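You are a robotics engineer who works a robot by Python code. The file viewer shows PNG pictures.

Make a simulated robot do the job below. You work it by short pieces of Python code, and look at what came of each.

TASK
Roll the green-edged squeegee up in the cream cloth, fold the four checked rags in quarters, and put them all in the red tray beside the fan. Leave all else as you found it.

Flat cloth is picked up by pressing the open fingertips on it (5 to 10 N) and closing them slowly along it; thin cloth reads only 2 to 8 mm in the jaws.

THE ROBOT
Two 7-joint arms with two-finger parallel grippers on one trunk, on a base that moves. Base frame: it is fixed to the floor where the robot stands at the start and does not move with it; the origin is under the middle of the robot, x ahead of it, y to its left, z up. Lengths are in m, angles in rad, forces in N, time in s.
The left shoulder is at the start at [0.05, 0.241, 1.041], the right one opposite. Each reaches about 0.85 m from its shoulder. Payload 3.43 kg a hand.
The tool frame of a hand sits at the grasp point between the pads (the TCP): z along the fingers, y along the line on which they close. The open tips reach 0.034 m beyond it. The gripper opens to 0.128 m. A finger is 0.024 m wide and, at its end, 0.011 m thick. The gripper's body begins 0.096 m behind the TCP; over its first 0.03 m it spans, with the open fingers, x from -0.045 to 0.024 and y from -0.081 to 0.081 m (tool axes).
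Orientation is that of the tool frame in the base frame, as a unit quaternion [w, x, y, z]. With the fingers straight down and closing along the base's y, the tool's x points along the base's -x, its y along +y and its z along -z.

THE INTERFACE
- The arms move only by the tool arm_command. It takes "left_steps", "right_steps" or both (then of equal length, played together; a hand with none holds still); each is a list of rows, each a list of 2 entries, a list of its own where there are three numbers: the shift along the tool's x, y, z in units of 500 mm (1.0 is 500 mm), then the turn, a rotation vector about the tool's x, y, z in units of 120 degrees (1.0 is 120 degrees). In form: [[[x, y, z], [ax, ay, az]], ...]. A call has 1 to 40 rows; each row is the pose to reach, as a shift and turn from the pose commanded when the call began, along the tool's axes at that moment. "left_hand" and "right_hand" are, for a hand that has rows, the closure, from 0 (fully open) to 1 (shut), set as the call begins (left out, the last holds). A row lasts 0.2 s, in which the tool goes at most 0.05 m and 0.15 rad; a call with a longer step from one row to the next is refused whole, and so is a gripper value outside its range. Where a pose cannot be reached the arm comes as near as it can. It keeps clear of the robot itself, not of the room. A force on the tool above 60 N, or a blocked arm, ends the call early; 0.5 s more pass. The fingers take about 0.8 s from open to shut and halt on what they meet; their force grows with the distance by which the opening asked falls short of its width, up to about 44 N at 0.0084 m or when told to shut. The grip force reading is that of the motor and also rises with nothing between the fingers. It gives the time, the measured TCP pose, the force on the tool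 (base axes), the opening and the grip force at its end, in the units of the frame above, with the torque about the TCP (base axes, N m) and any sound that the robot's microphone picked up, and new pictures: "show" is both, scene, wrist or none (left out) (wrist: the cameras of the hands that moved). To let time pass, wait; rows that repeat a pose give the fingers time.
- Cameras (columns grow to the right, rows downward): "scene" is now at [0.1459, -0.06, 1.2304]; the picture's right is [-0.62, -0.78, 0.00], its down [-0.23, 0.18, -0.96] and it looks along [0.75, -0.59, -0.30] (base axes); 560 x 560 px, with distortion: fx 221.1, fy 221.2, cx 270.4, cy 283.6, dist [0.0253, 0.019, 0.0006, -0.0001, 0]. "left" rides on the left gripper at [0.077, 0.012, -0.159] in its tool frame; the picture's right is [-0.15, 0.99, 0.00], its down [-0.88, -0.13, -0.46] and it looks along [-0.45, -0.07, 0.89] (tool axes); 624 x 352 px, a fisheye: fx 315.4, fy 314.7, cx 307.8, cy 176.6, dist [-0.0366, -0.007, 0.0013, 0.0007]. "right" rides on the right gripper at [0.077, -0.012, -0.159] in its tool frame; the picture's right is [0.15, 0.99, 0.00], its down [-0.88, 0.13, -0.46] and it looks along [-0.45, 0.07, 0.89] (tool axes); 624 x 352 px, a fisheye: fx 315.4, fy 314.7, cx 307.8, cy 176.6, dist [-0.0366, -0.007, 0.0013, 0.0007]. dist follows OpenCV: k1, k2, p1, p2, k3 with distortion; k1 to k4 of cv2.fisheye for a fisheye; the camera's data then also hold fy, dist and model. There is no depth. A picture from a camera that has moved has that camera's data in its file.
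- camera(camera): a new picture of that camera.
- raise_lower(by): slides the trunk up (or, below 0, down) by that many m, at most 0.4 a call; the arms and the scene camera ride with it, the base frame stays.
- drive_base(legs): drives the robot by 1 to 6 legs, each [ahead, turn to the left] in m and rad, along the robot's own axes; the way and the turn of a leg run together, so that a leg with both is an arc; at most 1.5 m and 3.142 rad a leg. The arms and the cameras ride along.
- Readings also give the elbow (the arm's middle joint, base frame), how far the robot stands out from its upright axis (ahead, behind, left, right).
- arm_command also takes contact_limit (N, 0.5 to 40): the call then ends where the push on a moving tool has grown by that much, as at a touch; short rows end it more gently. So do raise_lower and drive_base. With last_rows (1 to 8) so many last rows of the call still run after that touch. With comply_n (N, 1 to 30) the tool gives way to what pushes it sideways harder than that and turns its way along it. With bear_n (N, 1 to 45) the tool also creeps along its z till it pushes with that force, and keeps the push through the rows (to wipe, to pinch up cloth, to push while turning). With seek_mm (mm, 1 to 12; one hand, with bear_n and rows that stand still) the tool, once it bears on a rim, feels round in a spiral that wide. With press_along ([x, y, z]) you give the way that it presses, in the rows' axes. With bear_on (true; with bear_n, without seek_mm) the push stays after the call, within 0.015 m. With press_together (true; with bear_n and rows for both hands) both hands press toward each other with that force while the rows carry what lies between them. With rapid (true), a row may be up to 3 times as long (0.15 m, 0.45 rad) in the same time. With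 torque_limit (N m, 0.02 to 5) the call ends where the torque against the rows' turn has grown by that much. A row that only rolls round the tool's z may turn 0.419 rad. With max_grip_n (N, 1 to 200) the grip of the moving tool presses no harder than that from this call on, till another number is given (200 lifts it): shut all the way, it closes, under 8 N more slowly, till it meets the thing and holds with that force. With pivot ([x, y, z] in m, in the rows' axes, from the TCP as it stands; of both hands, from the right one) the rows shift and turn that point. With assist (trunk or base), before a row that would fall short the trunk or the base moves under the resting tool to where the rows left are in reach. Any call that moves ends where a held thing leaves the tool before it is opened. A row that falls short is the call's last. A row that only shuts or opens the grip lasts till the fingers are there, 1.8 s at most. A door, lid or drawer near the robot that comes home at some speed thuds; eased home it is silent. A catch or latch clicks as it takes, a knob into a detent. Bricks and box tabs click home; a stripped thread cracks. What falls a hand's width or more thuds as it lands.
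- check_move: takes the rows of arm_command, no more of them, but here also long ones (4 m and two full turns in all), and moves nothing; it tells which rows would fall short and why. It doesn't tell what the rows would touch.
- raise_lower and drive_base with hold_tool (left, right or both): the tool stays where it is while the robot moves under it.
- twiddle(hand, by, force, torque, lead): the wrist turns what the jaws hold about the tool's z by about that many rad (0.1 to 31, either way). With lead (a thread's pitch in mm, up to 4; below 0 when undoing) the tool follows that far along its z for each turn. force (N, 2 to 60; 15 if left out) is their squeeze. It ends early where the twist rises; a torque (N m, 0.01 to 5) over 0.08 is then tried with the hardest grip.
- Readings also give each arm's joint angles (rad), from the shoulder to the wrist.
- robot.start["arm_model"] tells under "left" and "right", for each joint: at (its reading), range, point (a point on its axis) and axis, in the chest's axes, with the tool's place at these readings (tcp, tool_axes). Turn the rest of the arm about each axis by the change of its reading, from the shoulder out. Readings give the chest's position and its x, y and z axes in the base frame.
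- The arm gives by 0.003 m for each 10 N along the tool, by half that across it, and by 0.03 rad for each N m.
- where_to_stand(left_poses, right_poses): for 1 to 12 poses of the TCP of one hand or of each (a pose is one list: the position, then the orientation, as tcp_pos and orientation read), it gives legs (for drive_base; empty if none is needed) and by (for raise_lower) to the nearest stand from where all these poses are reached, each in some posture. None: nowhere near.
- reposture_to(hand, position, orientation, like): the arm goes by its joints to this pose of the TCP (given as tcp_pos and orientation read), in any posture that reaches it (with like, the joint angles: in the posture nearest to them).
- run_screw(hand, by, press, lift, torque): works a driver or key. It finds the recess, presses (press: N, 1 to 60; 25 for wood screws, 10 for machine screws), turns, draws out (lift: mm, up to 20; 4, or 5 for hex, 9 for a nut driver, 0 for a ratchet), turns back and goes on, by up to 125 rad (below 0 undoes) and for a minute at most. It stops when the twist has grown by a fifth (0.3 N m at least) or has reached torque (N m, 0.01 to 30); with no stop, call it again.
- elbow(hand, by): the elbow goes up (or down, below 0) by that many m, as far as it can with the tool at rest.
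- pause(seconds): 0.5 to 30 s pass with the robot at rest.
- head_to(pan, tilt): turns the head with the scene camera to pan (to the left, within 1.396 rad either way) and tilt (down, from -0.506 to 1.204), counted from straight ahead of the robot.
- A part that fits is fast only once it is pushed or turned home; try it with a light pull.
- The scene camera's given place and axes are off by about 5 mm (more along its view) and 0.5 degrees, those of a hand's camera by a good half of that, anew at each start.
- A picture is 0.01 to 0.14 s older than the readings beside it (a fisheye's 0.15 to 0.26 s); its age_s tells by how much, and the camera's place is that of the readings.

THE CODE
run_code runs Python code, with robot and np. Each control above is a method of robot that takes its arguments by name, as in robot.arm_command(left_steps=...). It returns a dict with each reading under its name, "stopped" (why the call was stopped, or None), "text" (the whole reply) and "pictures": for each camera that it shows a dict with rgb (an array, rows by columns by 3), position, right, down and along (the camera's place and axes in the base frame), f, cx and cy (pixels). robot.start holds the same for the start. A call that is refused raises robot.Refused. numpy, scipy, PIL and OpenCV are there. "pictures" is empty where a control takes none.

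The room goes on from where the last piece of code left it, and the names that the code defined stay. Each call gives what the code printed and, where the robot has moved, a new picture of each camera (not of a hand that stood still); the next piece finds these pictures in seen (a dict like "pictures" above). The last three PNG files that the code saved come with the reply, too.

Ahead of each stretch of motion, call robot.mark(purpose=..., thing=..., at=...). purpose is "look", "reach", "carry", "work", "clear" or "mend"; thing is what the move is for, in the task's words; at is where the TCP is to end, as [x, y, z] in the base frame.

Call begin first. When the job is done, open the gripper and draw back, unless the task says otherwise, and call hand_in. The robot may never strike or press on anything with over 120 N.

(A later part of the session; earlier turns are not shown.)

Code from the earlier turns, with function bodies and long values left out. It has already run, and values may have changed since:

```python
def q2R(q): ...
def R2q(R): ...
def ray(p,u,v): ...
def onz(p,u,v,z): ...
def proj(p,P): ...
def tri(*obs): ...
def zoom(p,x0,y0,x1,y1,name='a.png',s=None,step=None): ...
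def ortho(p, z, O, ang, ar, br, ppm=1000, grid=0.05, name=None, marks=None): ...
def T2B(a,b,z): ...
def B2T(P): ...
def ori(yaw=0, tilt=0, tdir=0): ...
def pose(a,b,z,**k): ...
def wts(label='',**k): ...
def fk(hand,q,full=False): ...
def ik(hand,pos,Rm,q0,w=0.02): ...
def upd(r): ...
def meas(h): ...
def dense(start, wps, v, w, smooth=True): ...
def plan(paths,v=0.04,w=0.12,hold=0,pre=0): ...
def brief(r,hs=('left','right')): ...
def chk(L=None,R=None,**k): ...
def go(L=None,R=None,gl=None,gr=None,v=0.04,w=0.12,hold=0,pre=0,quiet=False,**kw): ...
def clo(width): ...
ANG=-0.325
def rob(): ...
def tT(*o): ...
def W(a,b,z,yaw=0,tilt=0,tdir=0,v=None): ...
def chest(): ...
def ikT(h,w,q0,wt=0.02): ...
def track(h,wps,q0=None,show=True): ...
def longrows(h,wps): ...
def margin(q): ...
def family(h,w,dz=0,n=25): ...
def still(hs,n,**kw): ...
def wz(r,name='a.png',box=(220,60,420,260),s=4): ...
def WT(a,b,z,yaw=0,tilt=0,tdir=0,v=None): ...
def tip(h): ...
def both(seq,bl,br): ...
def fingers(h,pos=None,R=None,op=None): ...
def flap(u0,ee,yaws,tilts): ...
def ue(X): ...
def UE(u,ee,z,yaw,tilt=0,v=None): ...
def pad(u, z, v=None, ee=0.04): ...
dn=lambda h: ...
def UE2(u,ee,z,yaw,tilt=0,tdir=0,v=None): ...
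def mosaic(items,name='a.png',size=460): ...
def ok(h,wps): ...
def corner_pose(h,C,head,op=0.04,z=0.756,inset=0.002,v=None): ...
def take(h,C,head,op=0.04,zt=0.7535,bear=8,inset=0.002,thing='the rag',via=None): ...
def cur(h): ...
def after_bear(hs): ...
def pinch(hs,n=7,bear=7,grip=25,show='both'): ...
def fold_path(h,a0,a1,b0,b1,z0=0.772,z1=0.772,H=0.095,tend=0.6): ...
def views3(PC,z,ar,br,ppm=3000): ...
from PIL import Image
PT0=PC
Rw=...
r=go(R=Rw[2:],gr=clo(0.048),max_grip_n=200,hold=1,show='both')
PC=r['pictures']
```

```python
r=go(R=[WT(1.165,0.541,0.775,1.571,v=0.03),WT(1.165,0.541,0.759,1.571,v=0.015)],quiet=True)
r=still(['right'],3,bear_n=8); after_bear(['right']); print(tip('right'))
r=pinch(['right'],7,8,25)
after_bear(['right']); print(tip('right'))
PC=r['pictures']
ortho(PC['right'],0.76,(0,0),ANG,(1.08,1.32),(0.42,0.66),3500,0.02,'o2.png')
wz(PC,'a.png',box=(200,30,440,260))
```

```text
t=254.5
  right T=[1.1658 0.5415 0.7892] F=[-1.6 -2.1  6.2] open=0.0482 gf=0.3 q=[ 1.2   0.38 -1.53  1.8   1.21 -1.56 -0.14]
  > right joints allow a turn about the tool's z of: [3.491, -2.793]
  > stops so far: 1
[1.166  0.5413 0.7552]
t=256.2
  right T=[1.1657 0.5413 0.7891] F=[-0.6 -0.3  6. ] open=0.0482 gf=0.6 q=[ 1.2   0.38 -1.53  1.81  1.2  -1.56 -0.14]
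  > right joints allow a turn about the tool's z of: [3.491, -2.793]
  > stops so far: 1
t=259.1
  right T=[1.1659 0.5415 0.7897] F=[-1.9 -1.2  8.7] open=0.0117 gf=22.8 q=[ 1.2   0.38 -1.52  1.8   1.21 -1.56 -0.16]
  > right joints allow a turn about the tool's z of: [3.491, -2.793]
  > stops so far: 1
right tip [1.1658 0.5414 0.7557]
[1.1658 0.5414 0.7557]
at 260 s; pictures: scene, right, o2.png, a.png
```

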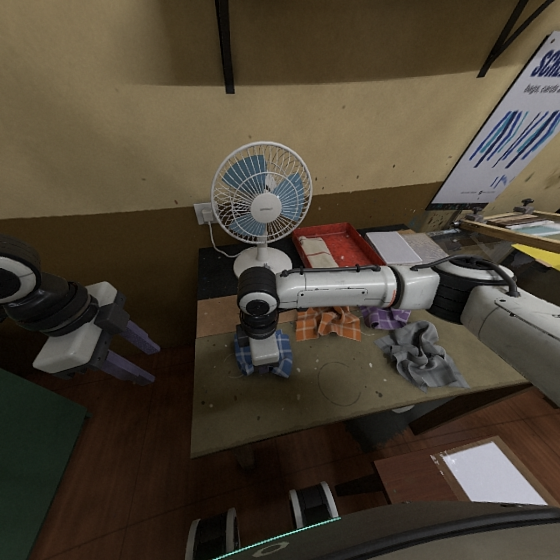

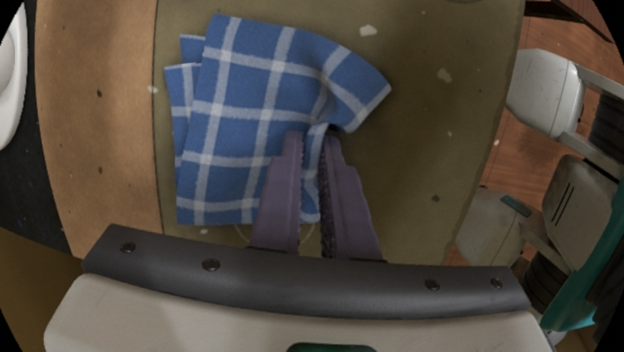

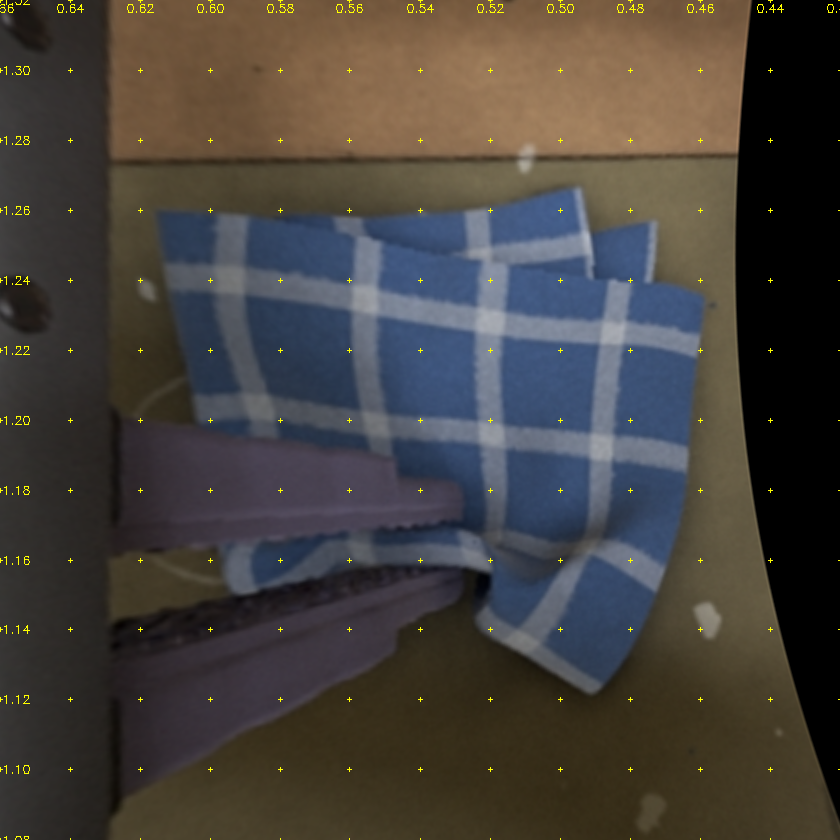

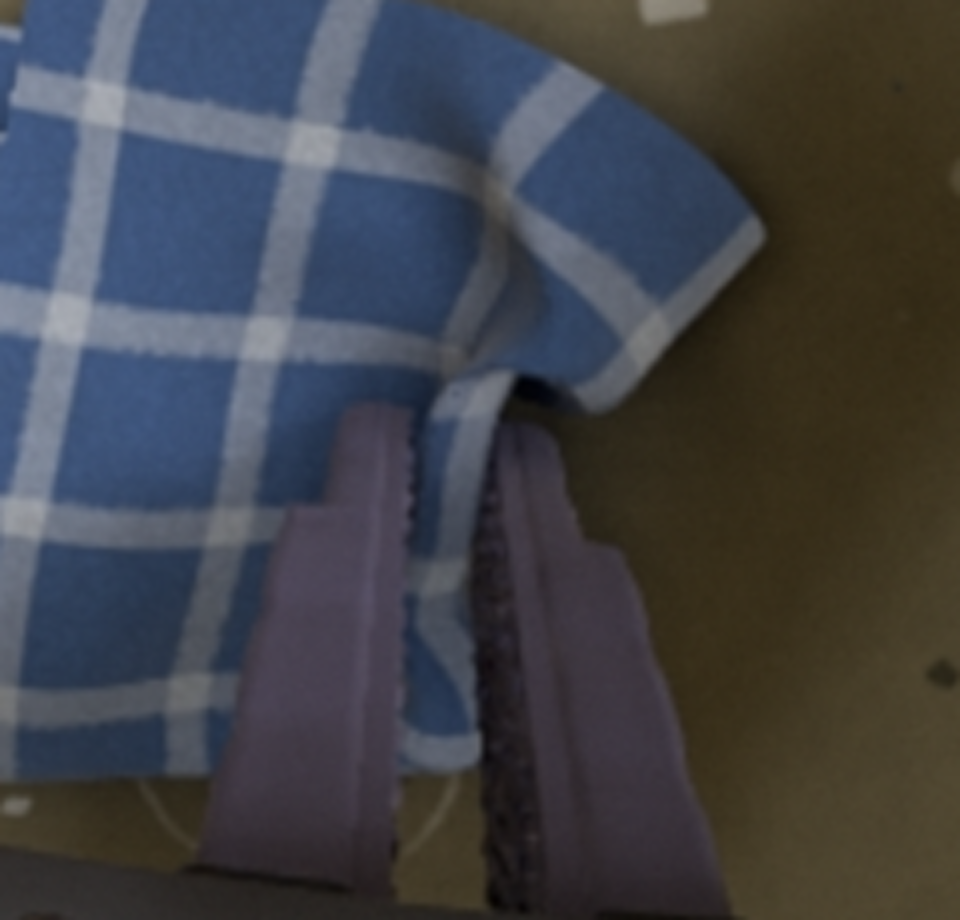

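```python
Y=1.571
Rw=[WT(1.175,0.54,0.80,Y,0.15,v=0.025),WT(1.20,0.52,0.88,Y,0.25,v=0.03),WT(1.29,0.33,0.925,Y,0.4),WT(1.43,0.19,0.925,Y,0.65),WT(1.55,0.168,0.895,Y,0.85,v=0.03)]
rest=[WT(1.585,0.168,0.86,Y,0.95),WT(1.575,0.168,0.83,Y,0.9),WT(1.55,0.168,0.80,Y,0.78),WT(1.525,0.168,0.78,Y,0.68)]
print(chk(R=Rw+rest)['text'])
robot.mark(purpose='carry',thing='the blue checked rag',at=list(map(float,T2B(1.50,0.168,0.806))))
r=go(R=Rw,hold=2,show='both')
PC=r['pictures']
Image.fromarray(PC['right']['rgb']).resize((1248,704),Image.BICUBIC).save('a.png')
zoom(PC['scene'],290,180,410,300,'b.png',s=8,step=20)
```

```text
24 rows: every row is in reach
every row is in reach
t=267.2
  right T=[1.522  0.1649 0.9162] F=[-4.3 -0.8  1.3] open=0.0033 gf=24.2 q=[ 1.28  0.81 -1.25  1.02  1.13 -0.71 -1.29]
  > right joints allow a turn about the tool's z of: [5.76, -1.745]
  > stops so far: 1
at 268 s; pictures: scene, right, a.png, b.png
```

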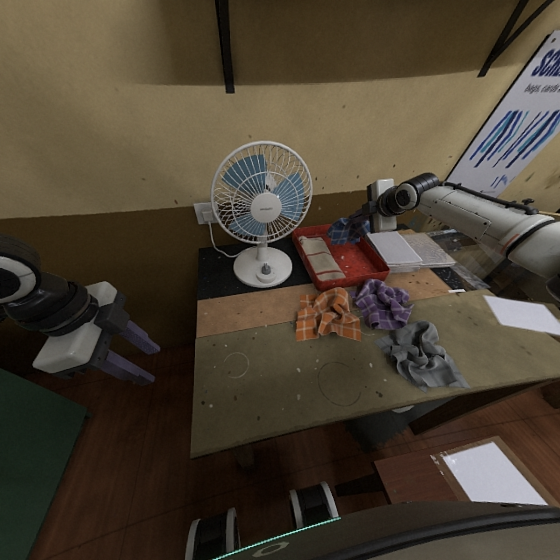

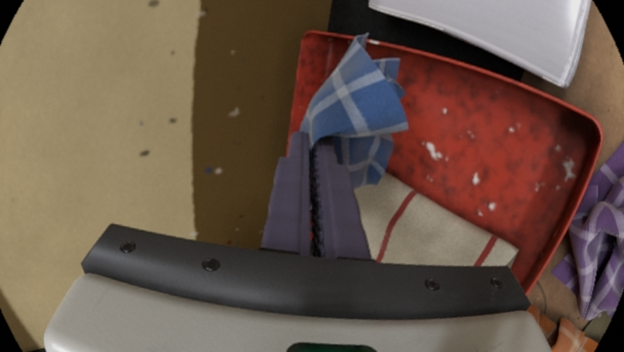

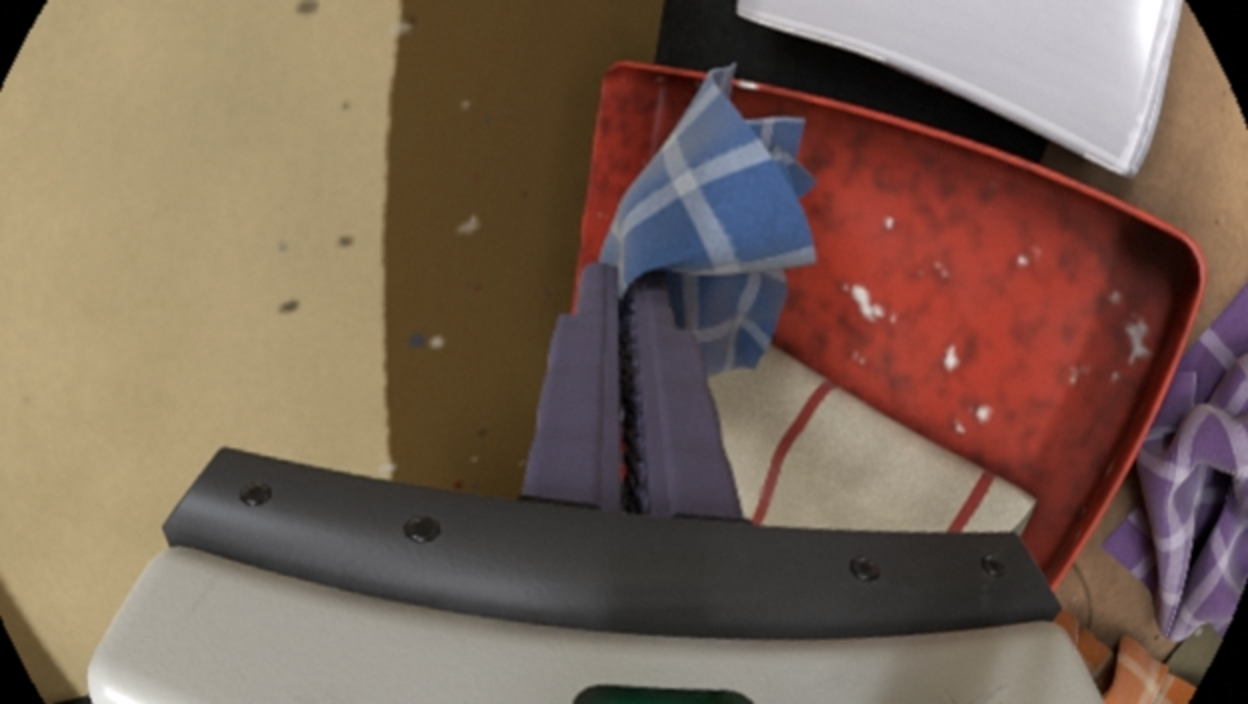

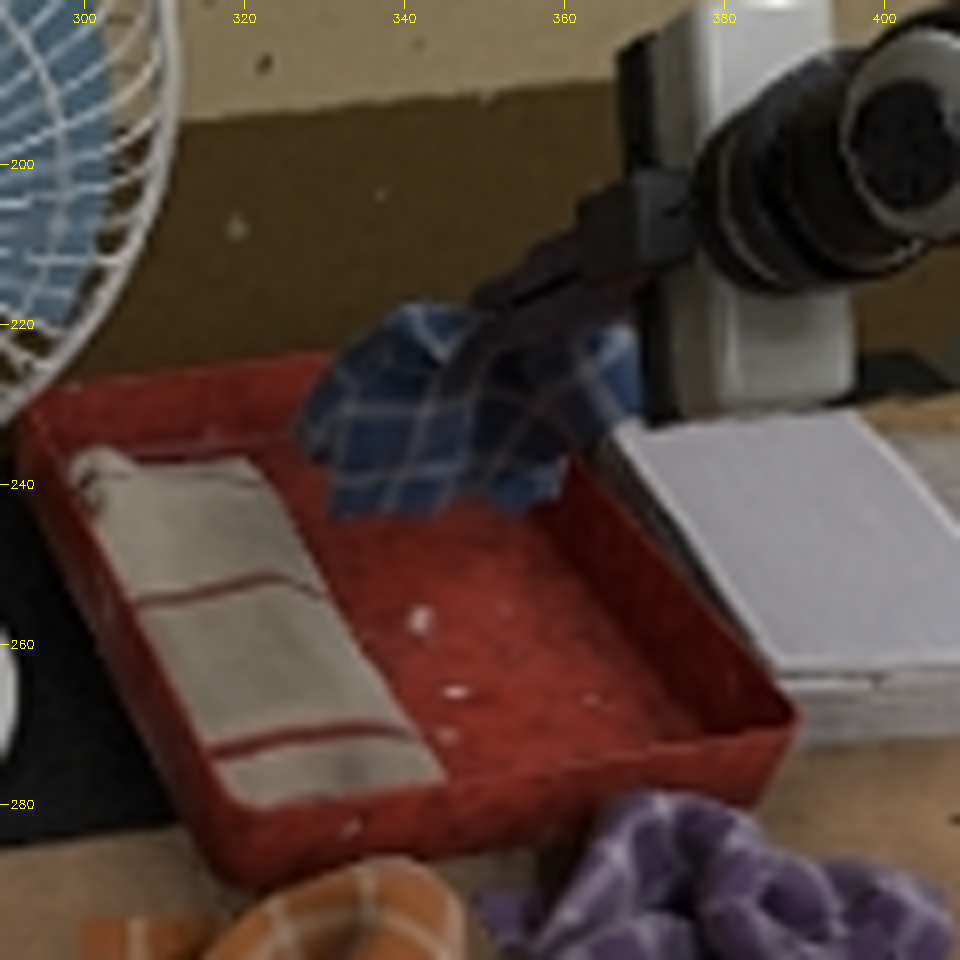

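```python
R_,S_=PC['right'],PC['scene']
zoom(R_,290,20,420,200,'a.png',s=5,step=20)
for n,o in dict(spO=((407,131),(369.5,231)),c2=((402,60),(359.5,242)),c3=((407,91),(355,244)),ll=((378,183),(331,244)),top=((366,33),(366,236))).items():
    print(n,tT((R_,*o[0]),(S_,*o[1])))
print(tip('right'))
```

```text
spO (array([1.4832, 0.1281, 0.8854]), [0.0025, 0.0025])
c2 (array([1.5551, 0.0962, 0.7883]), [0.0027, 0.0027])
c3 (array([1.5422, 0.1215, 0.7914]), [0.0023, 0.0023])
ll (array([1.5484, 0.2134, 0.7971]), [0.0013, 0.0013])
top (array([1.568 , 0.0764, 0.8139]), [0.0124, 0.0124])
[1.5476 0.1647 0.8939]
at 268 s; pictures: a.png
```

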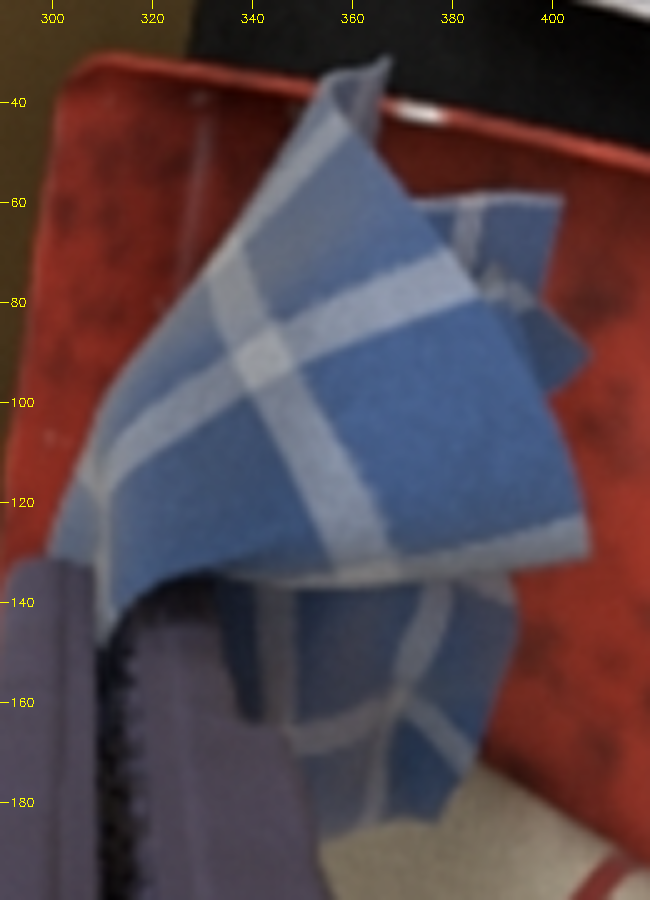

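```python
b0=0.177
Rw=[WT(1.60,b0,0.885,Y,0.97,v=0.02),WT(1.603,b0,0.864,Y,0.98,v=0.015),WT(1.565,b0,0.85,Y,0.92,v=0.015),WT(1.532,b0,0.825,Y,0.82,v=0.015),WT(1.513,b0,0.80,Y,0.72,v=0.015)]
print(chk(R=Rw+[WT(1.505,b0,0.778,Y,0.62)])['text'])
r=go(R=Rw,hold=1,show='both')
PC=r['pictures']
Image.fromarray(PC['right']['rgb']).resize((1248,704),Image.BICUBIC).save('a.png')
zoom(PC['scene'],290,180,410,300,'b.png',s=8,step=20)
```

```text
13 rows: every row is in reach
every row is in reach
t=271.3
  right T=[1.4883 0.1749 0.8248] F=[ 0.4 -0.8 -0.3] open=0.0033 gf=24.5 q=[ 1.17  0.8  -1.31  1.02  1.14 -0.7  -1.26]
  > right joints allow a turn about the tool's z of: [5.76, -1.745]
  > stops so far: 1
at 271 s; pictures: scene, right, a.png, b.png
```

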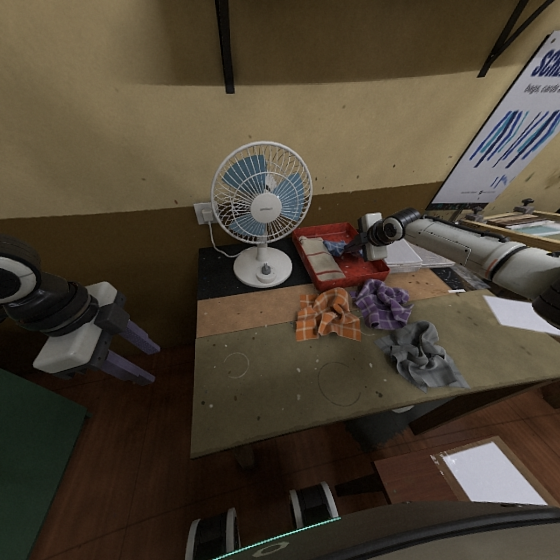

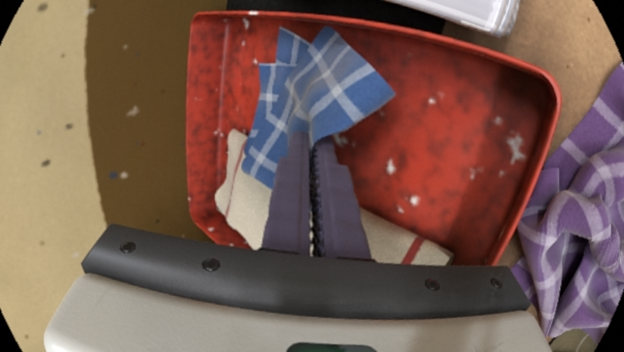

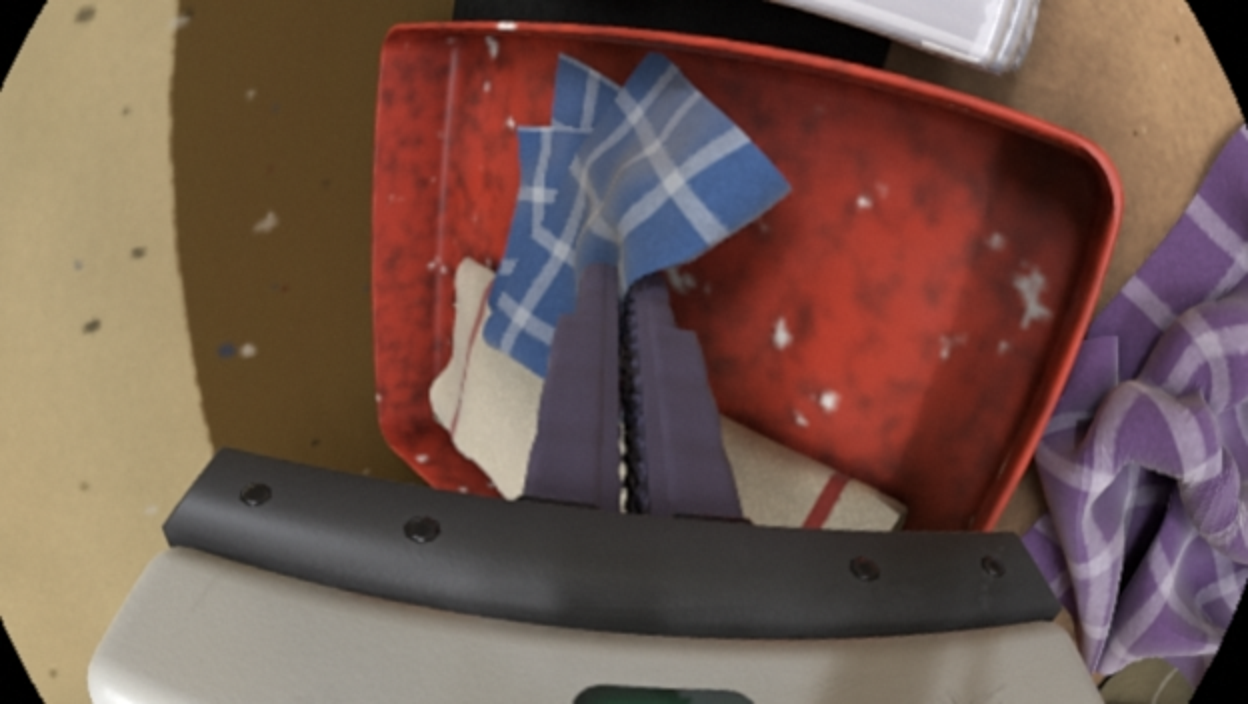

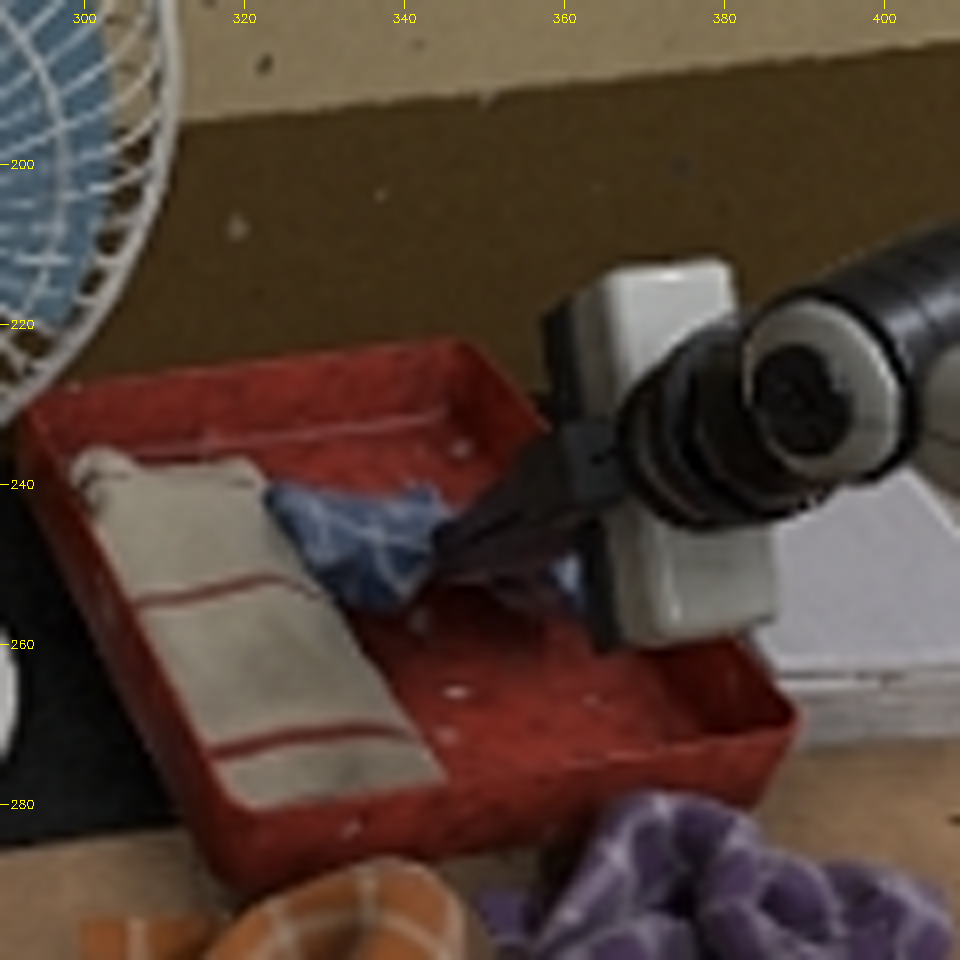

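```python
R_,S_=PC['right'],PC['scene']
zoom(R_,230,15,410,200,'a.png',s=5.5,step=20)
ortho(R_,0.762,(0,0),ANG,(1.42,1.68),(0.06,0.30),3500,0.02,'o2.png')
```

```text
at 271 s; pictures: a.png, o2.png
```

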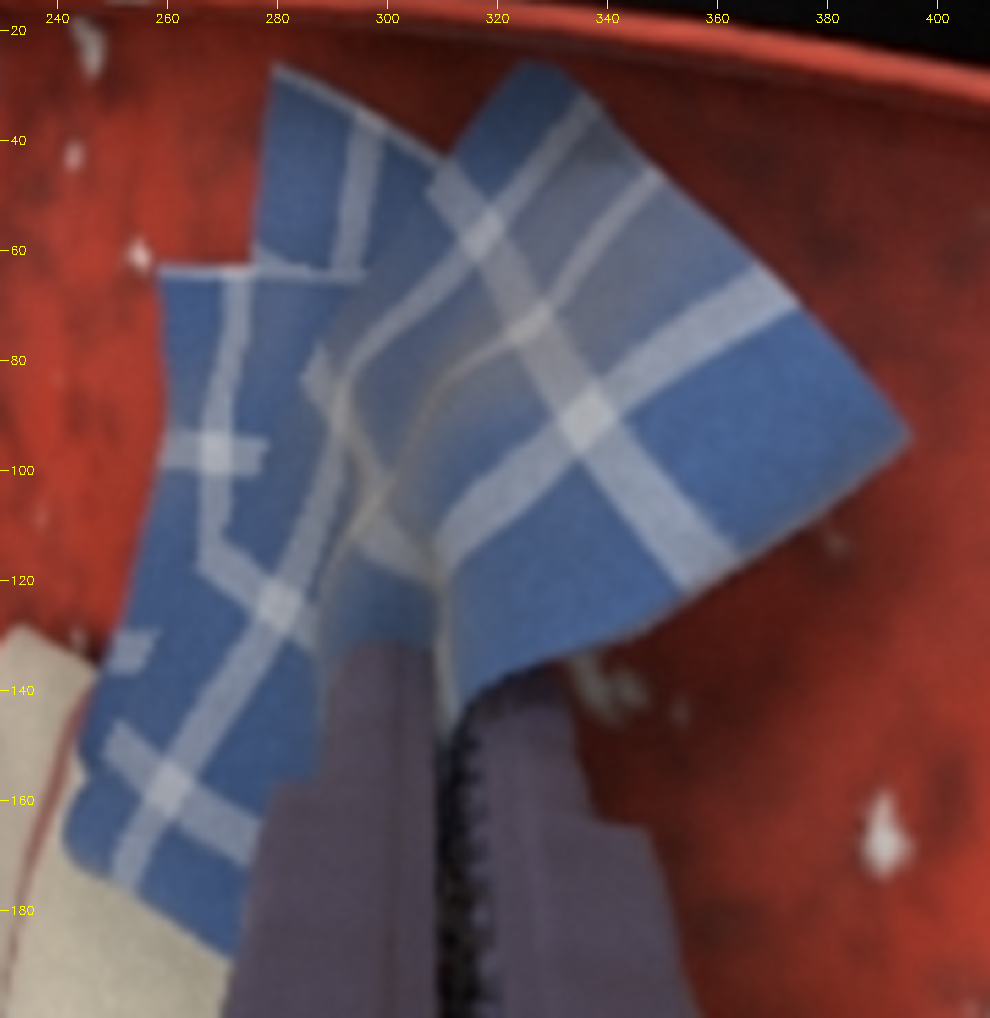

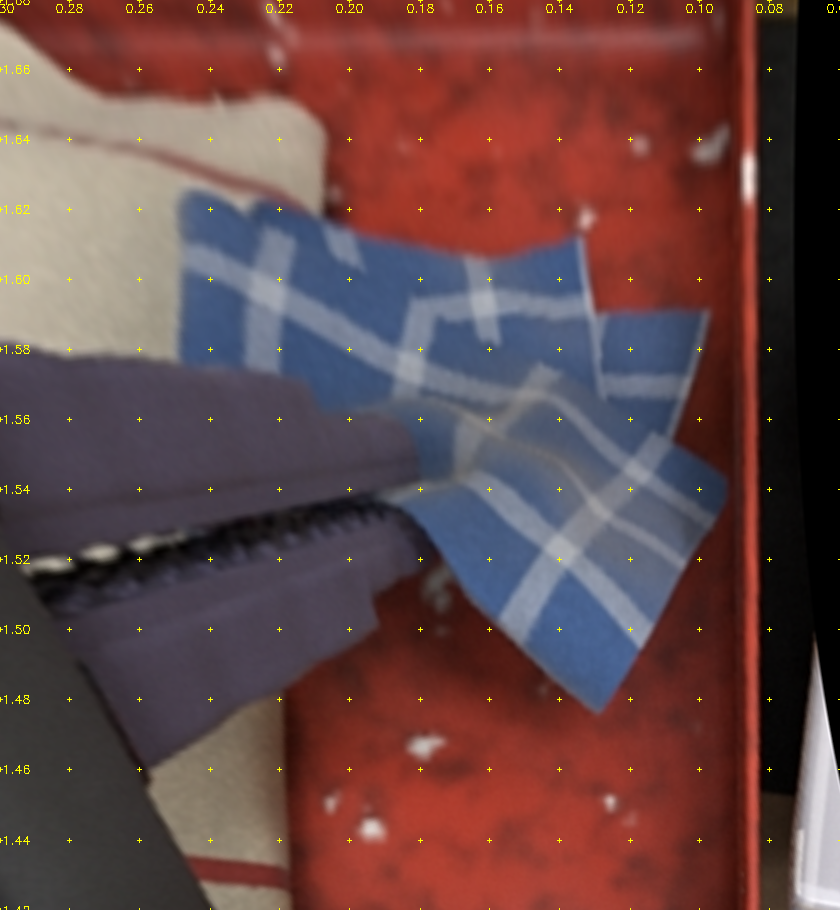

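```python
Rw=[WT(1.513,0.181,0.776,Y+0.28,0.66,0.28,v=0.01)]
print(chk(R=Rw)['text'])
r=go(R=Rw,w=0.07,hold=1,show='both')
PC=r['pictures']
R_,S_=PC['right'],PC['scene']
zoom(R_,210,0,420,220,'a.png',s=4.5,step=20)
ortho(R_,0.762,(0,0),ANG,(1.42,1.68),(0.06,0.30),3500,0.02,'o2.png')
print(tip('right'))
```

```text
3 rows: every row is in reach
every row is in reach
t=272.9
  right T=[1.4905 0.1739 0.802 ] F=[-2.2 -1.4  1. ] open=0.0033 gf=24.3 q=[ 1.14  0.7  -1.18  0.71  1.54 -0.77 -2.  ]
  > right joints allow a turn about the tool's z of: [4.887, -0.873]
  > stops so far: 1
[1.5106 0.1796 0.7752]
at 273 s; pictures: scene, right, a.png, o2.png
```

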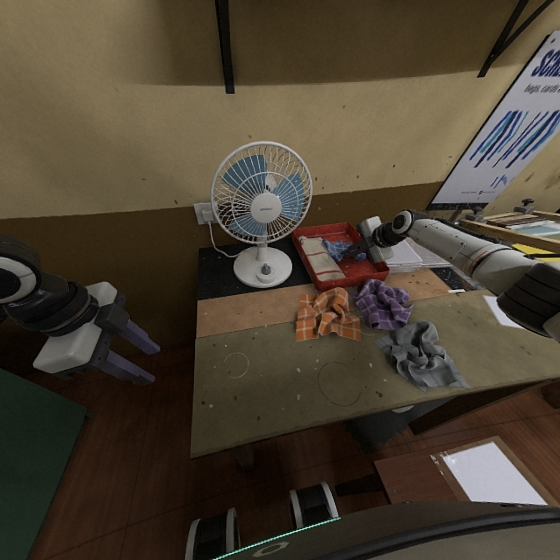

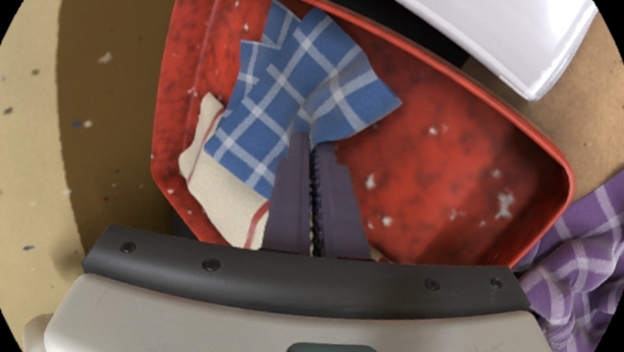

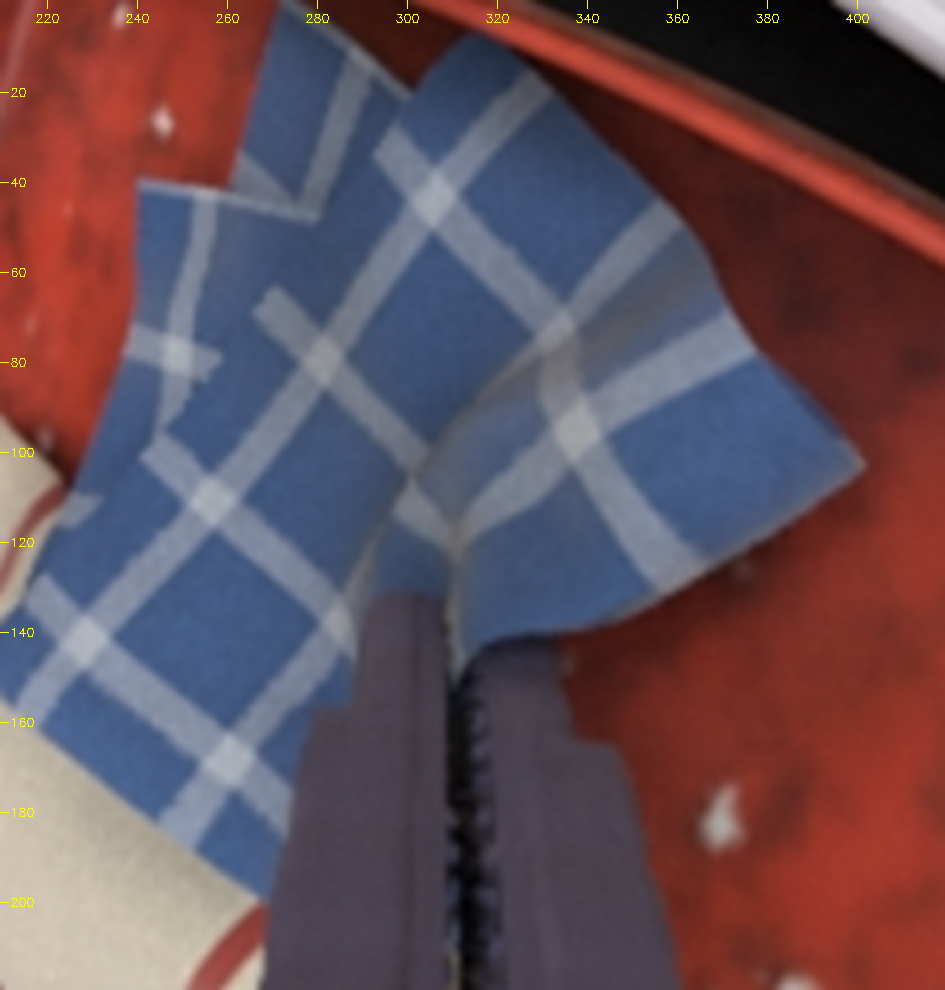

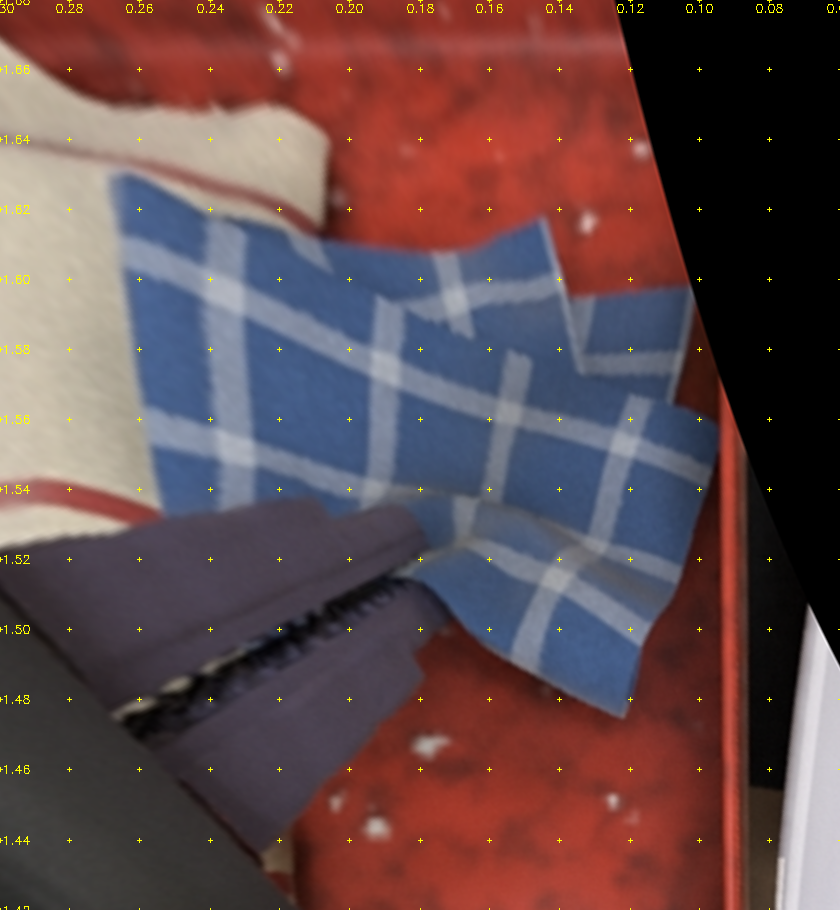

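```python
robot.mark(purpose='mend',thing='the blue checked rag',at=list(map(float,T2B(1.11,0.59,0.80))))
Rw=[WT(1.52,0.18,0.83,Y+0.1,0.7,0.1,v=0.03),WT(1.51,0.19,0.915,Y,0.7),WT(1.38,0.27,0.935,Y,0.55),WT(1.25,0.50,0.92,Y,0.4),WT(1.235,0.585,0.88,Y,0.4,v=0.03),WT(1.225,0.59,0.858,Y,0.42,v=0.02),WT(1.18,0.59,0.84,Y,0.48,v=0.02),WT(1.135,0.59,0.805,Y,0.52,v=0.02),WT(1.11,0.59,0.775,Y,0.55,v=0.02)]
print(chk(R=Rw)['text'])
r=go(R=Rw,hold=1,show='both')
PC=r['pictures']
R_,S_=PC['right'],PC['scene']
ortho(R_,0.757,(0,0),ANG,(1.03,1.29),(0.44,0.70),3500,0.02,'o2.png')
print(tip('right'))
```

```text
28 rows: every row is in reach
every row is in reach
t=279.1
  right T=[1.0919 0.5895 0.8036] F=[-1.5 -0.8 -0.2] open=0.0033 gf=24.3 q=[ 1.19  0.12 -1.85  2.19  0.6  -1.83  0.51]
  > right joints allow a turn about the tool's z of: [2.967, -2.967]
  > stops so far: 1
[1.1097 0.5894 0.7746]
at 279 s; pictures: scene, right, o2.png
```

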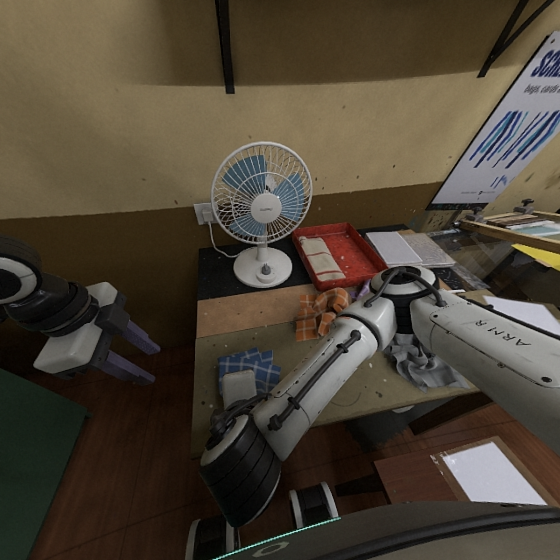

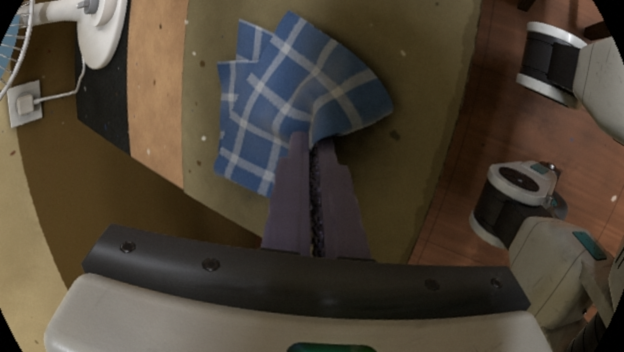

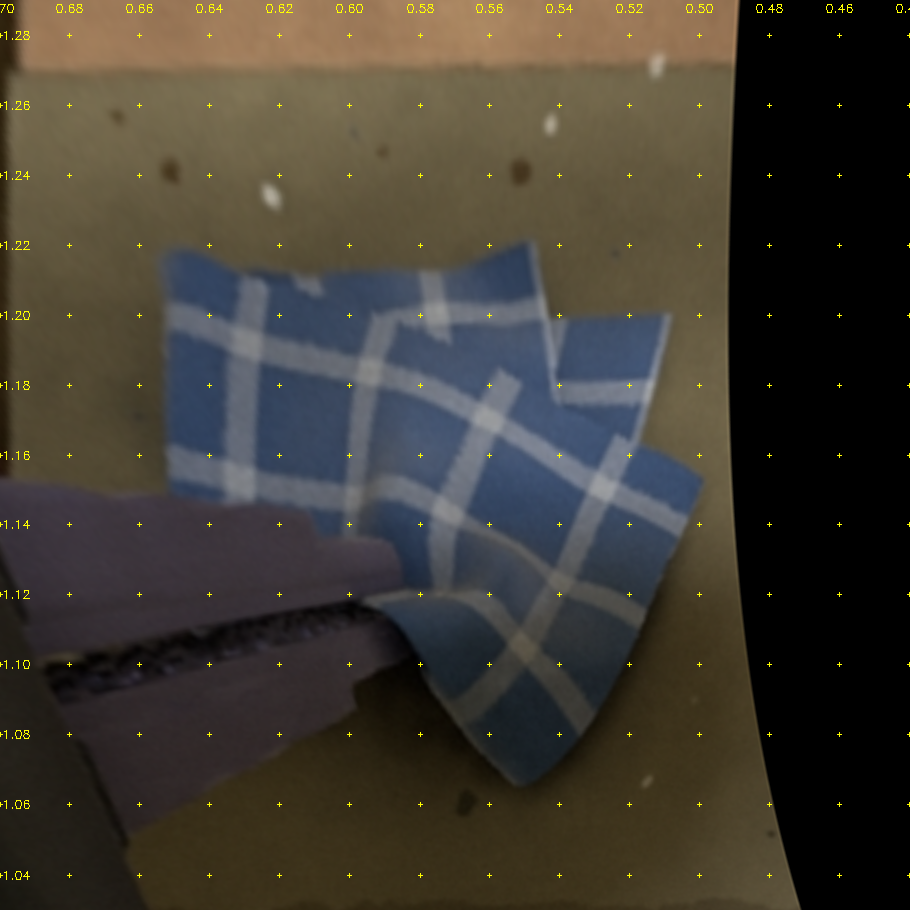

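```python
robot.mark(purpose='mend',thing='the blue checked rag',at=list(map(float,T2B(1.16,0.52,0.85))))
Rw=[WT(1.088,0.59,0.795,Y,0.5,v=0.025),WT(1.11,0.56,0.825,Y-0.2,0.25),WT(1.16,0.52,0.82,Y-0.6,0.0)]
r=go(R=Rw,gr=clo(0.034),max_grip_n=200,pre=2,hold=1,show='both')
PC=r['pictures']
R_,S_=PC['right'],PC['scene']
ortho(R_,0.755,(0,0),ANG,(1.03,1.29),(0.44,0.70),3500,0.02,'o2.png')
ortho(S_,0.755,(0,0),ANG,(1.03,1.29),(0.44,0.70),3500,0.02,'o1.png')
print(tip('right'))
```

```text
t=282.3
  right T=[1.1593 0.5194 0.8536] F=[-0.5  1.8 -1.4] open=0.0343 gf=0.1 q=[ 1.29  0.47 -1.44  1.93  1.34 -1.65  0.48]
  > right joints allow a turn about the tool's z of: [2.618, -3.491]
  > stops so far: 1
[1.1592 0.5196 0.8196]
at 282 s; pictures: scene, right, o2.png, o1.png
```

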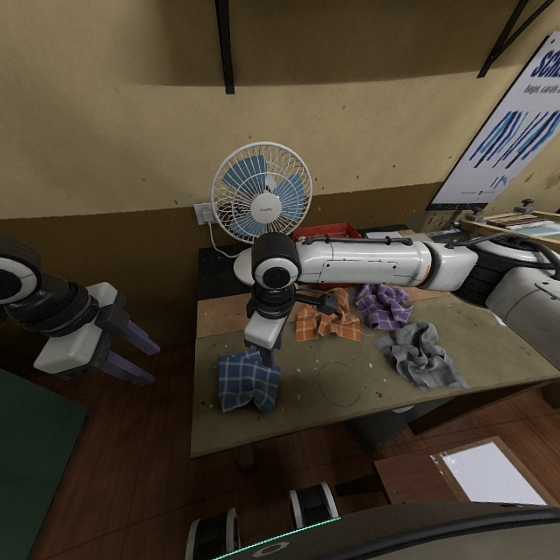

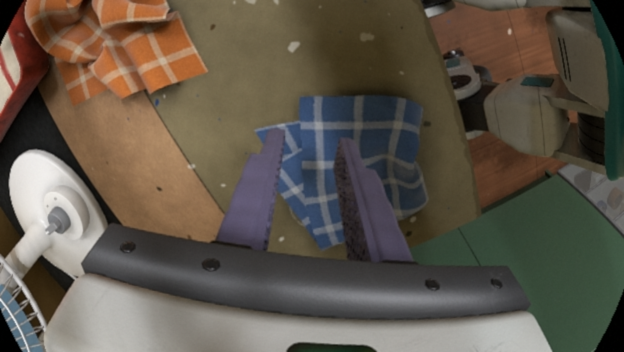

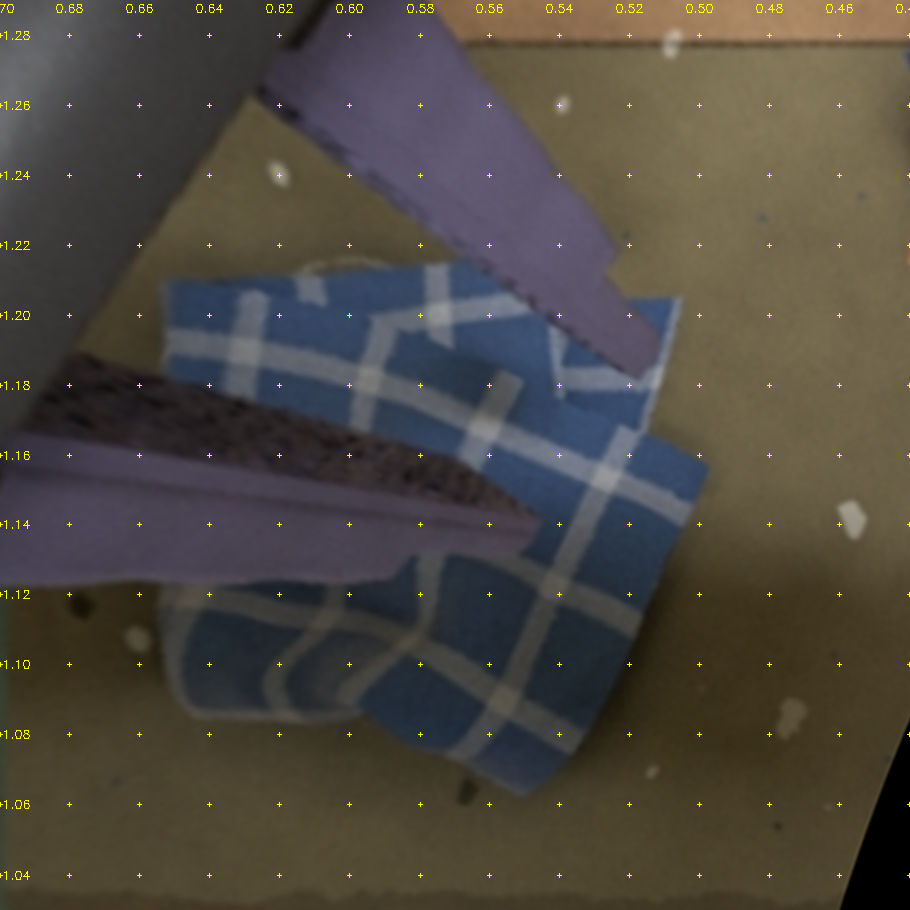

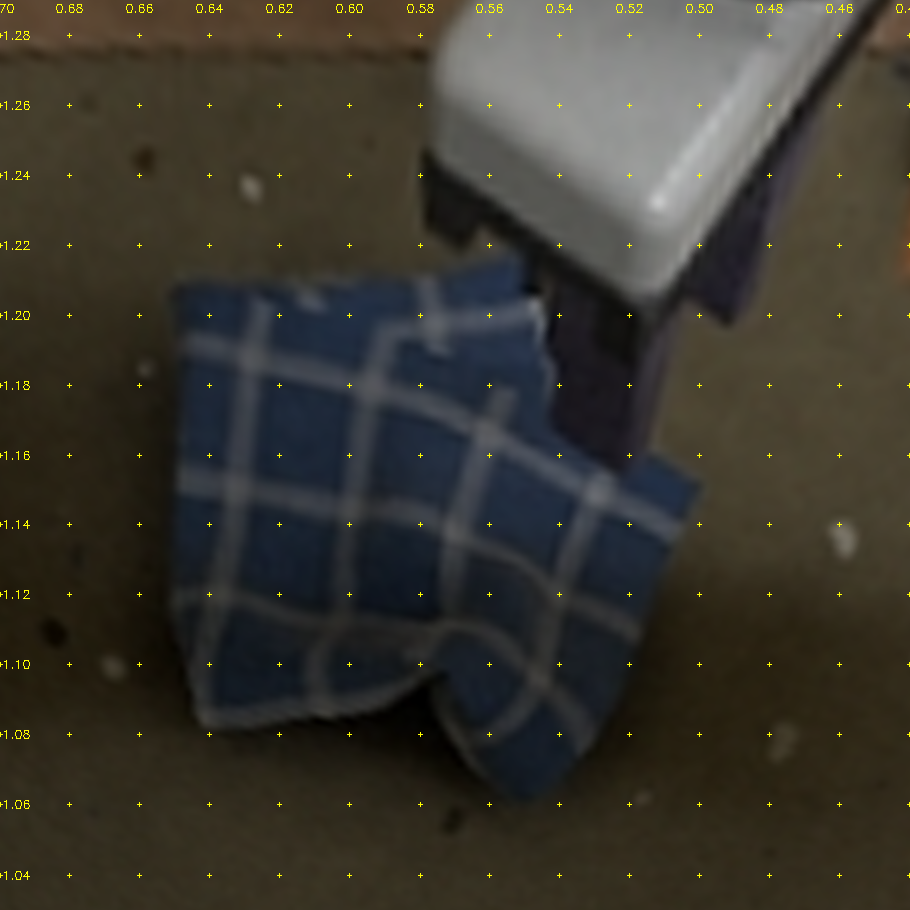

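```python
def cpose(h,C,head,op,z,inset=0.002,v=None):
    d=np.array([np.cos(head),np.sin(head)]); P=np.array(C)-d*(inset+op/2)
    yaw=head+np.pi/2 if h=='right' else head-np.pi/2
    return WT(P[0],P[1],z,yaw,v=v)
print(corner_pose('right',(1.205,0.505),-0.67,op=0.034,z=0.756,inset=0.0015))
print(cpose('right',(1.205,0.505),-0.67,0.034,0.756,0.0015))
def press_close(hs,bear=8,grip=25,n=6):
    r=still(hs,2,bear_n=bear,quiet=True) if False else None
    r=pinch(hs,n,bear,grip); after_bear(hs); return r
robot.mark(purpose='mend',thing='the blue checked rag',at=list(map(float,T2B(1.19,0.516,0.788))))
C=(1.205,0.505)
r=go(R=[cpose('right',C,-0.67,0.034,0.775,0.0015,v=0.03),cpose('right',C,-0.67,0.034,0.7555,0.0015,v=0.015)],quiet=True)
r=pinch(['right'],7,8,25); after_bear(['right'])
PC=r['pictures']; wz(PC,'a.png',box=(200,30,440,260))
```

```text
(array([1.1905, 0.5165]), np.float64(0.900592653589793))
(array([1.2931, 0.1093, 0.79  ]), Rotation.from_matrix(array([[-0.8388, -0.5445,  0.    ],
                            [-0.5445,  0.8388,  0.    ],
                            [-0.    ,  0.    , -1.    ]])))
t=285.3
  right T=[1.1905 0.5159 0.7895] F=[-1.1 -0.3  6.5] open=0.0343 gf=0.0 q=[ 1.19  0.45 -1.5   1.76  1.23 -1.54  0.41]
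  > right joints allow a turn about the tool's z of: [2.793, -3.491]
  > stops so far: 1
t=287.8
  right T=[1.1901 0.517  0.7895] F=[-2.2 -1.4  8. ] open=0.0000 gf=23.1 q=[ 1.19  0.45 -1.5   1.76  1.22 -1.54  0.41]
  > right joints allow a turn about the tool's z of: [2.793, -3.491]
  > stops so far: 1
right tip [1.1901 0.5174 0.7555]
at 288 s; pictures: scene, right, a.png
```

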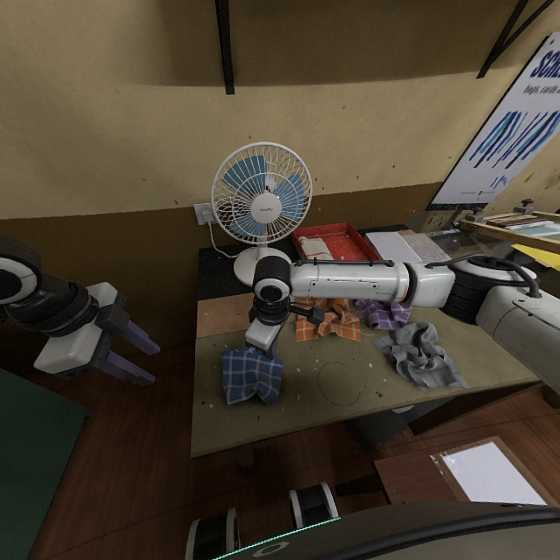

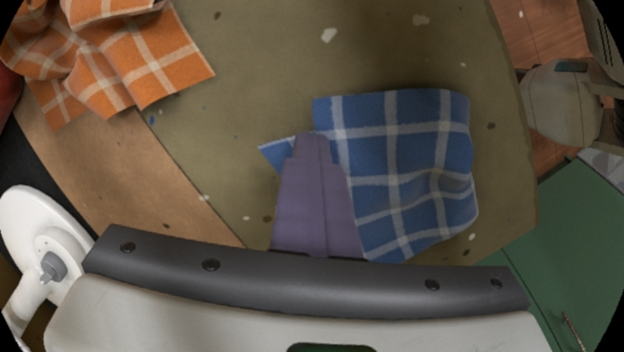

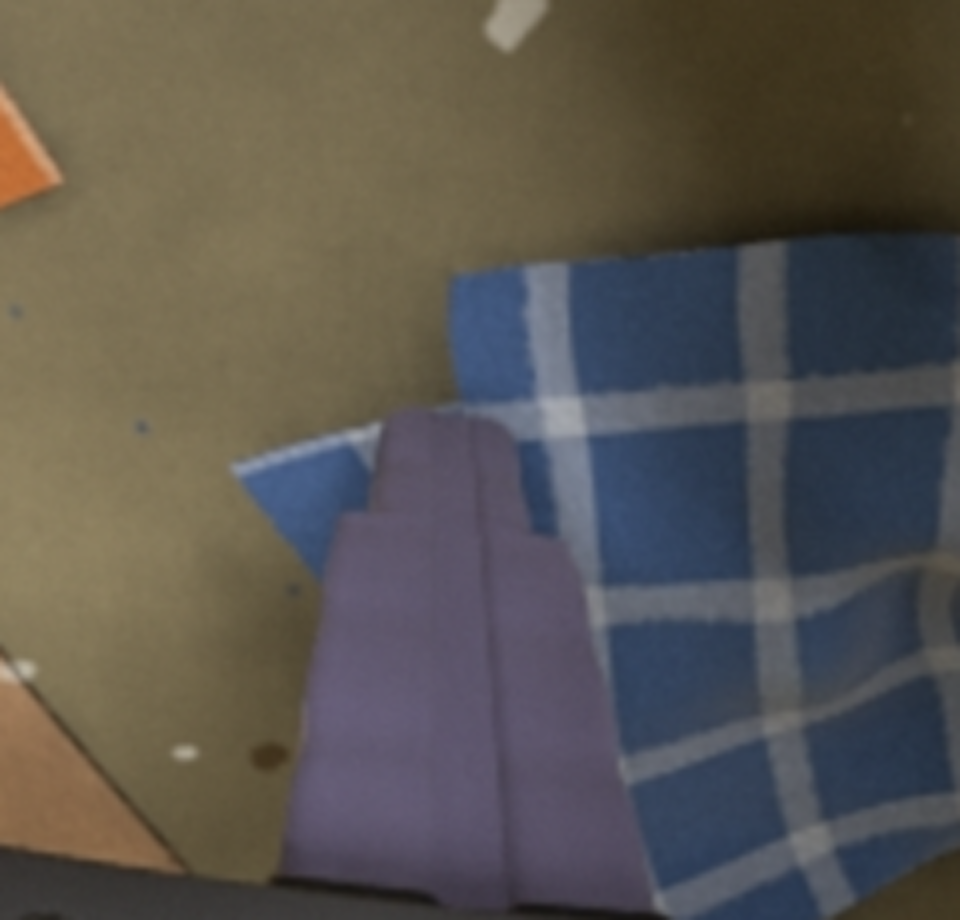

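```python
R_=PC['right']
print(B2T(onz(R_,258.5,147,0.7535)), B2T(onz(R_,313.5,98.5,0.7545)), B2T(onz(R_,316,131,0.755)))
ortho(R_,0.7535,(0,0),ANG,(1.12,1.26),(0.45,0.59),6000,0.01,'o2.png')
```

```text
[1.219  0.4997 0.7535] [1.1706 0.4893 0.7545] [1.18   0.5089 0.755 ]
at 288 s; pictures: o2.png
```

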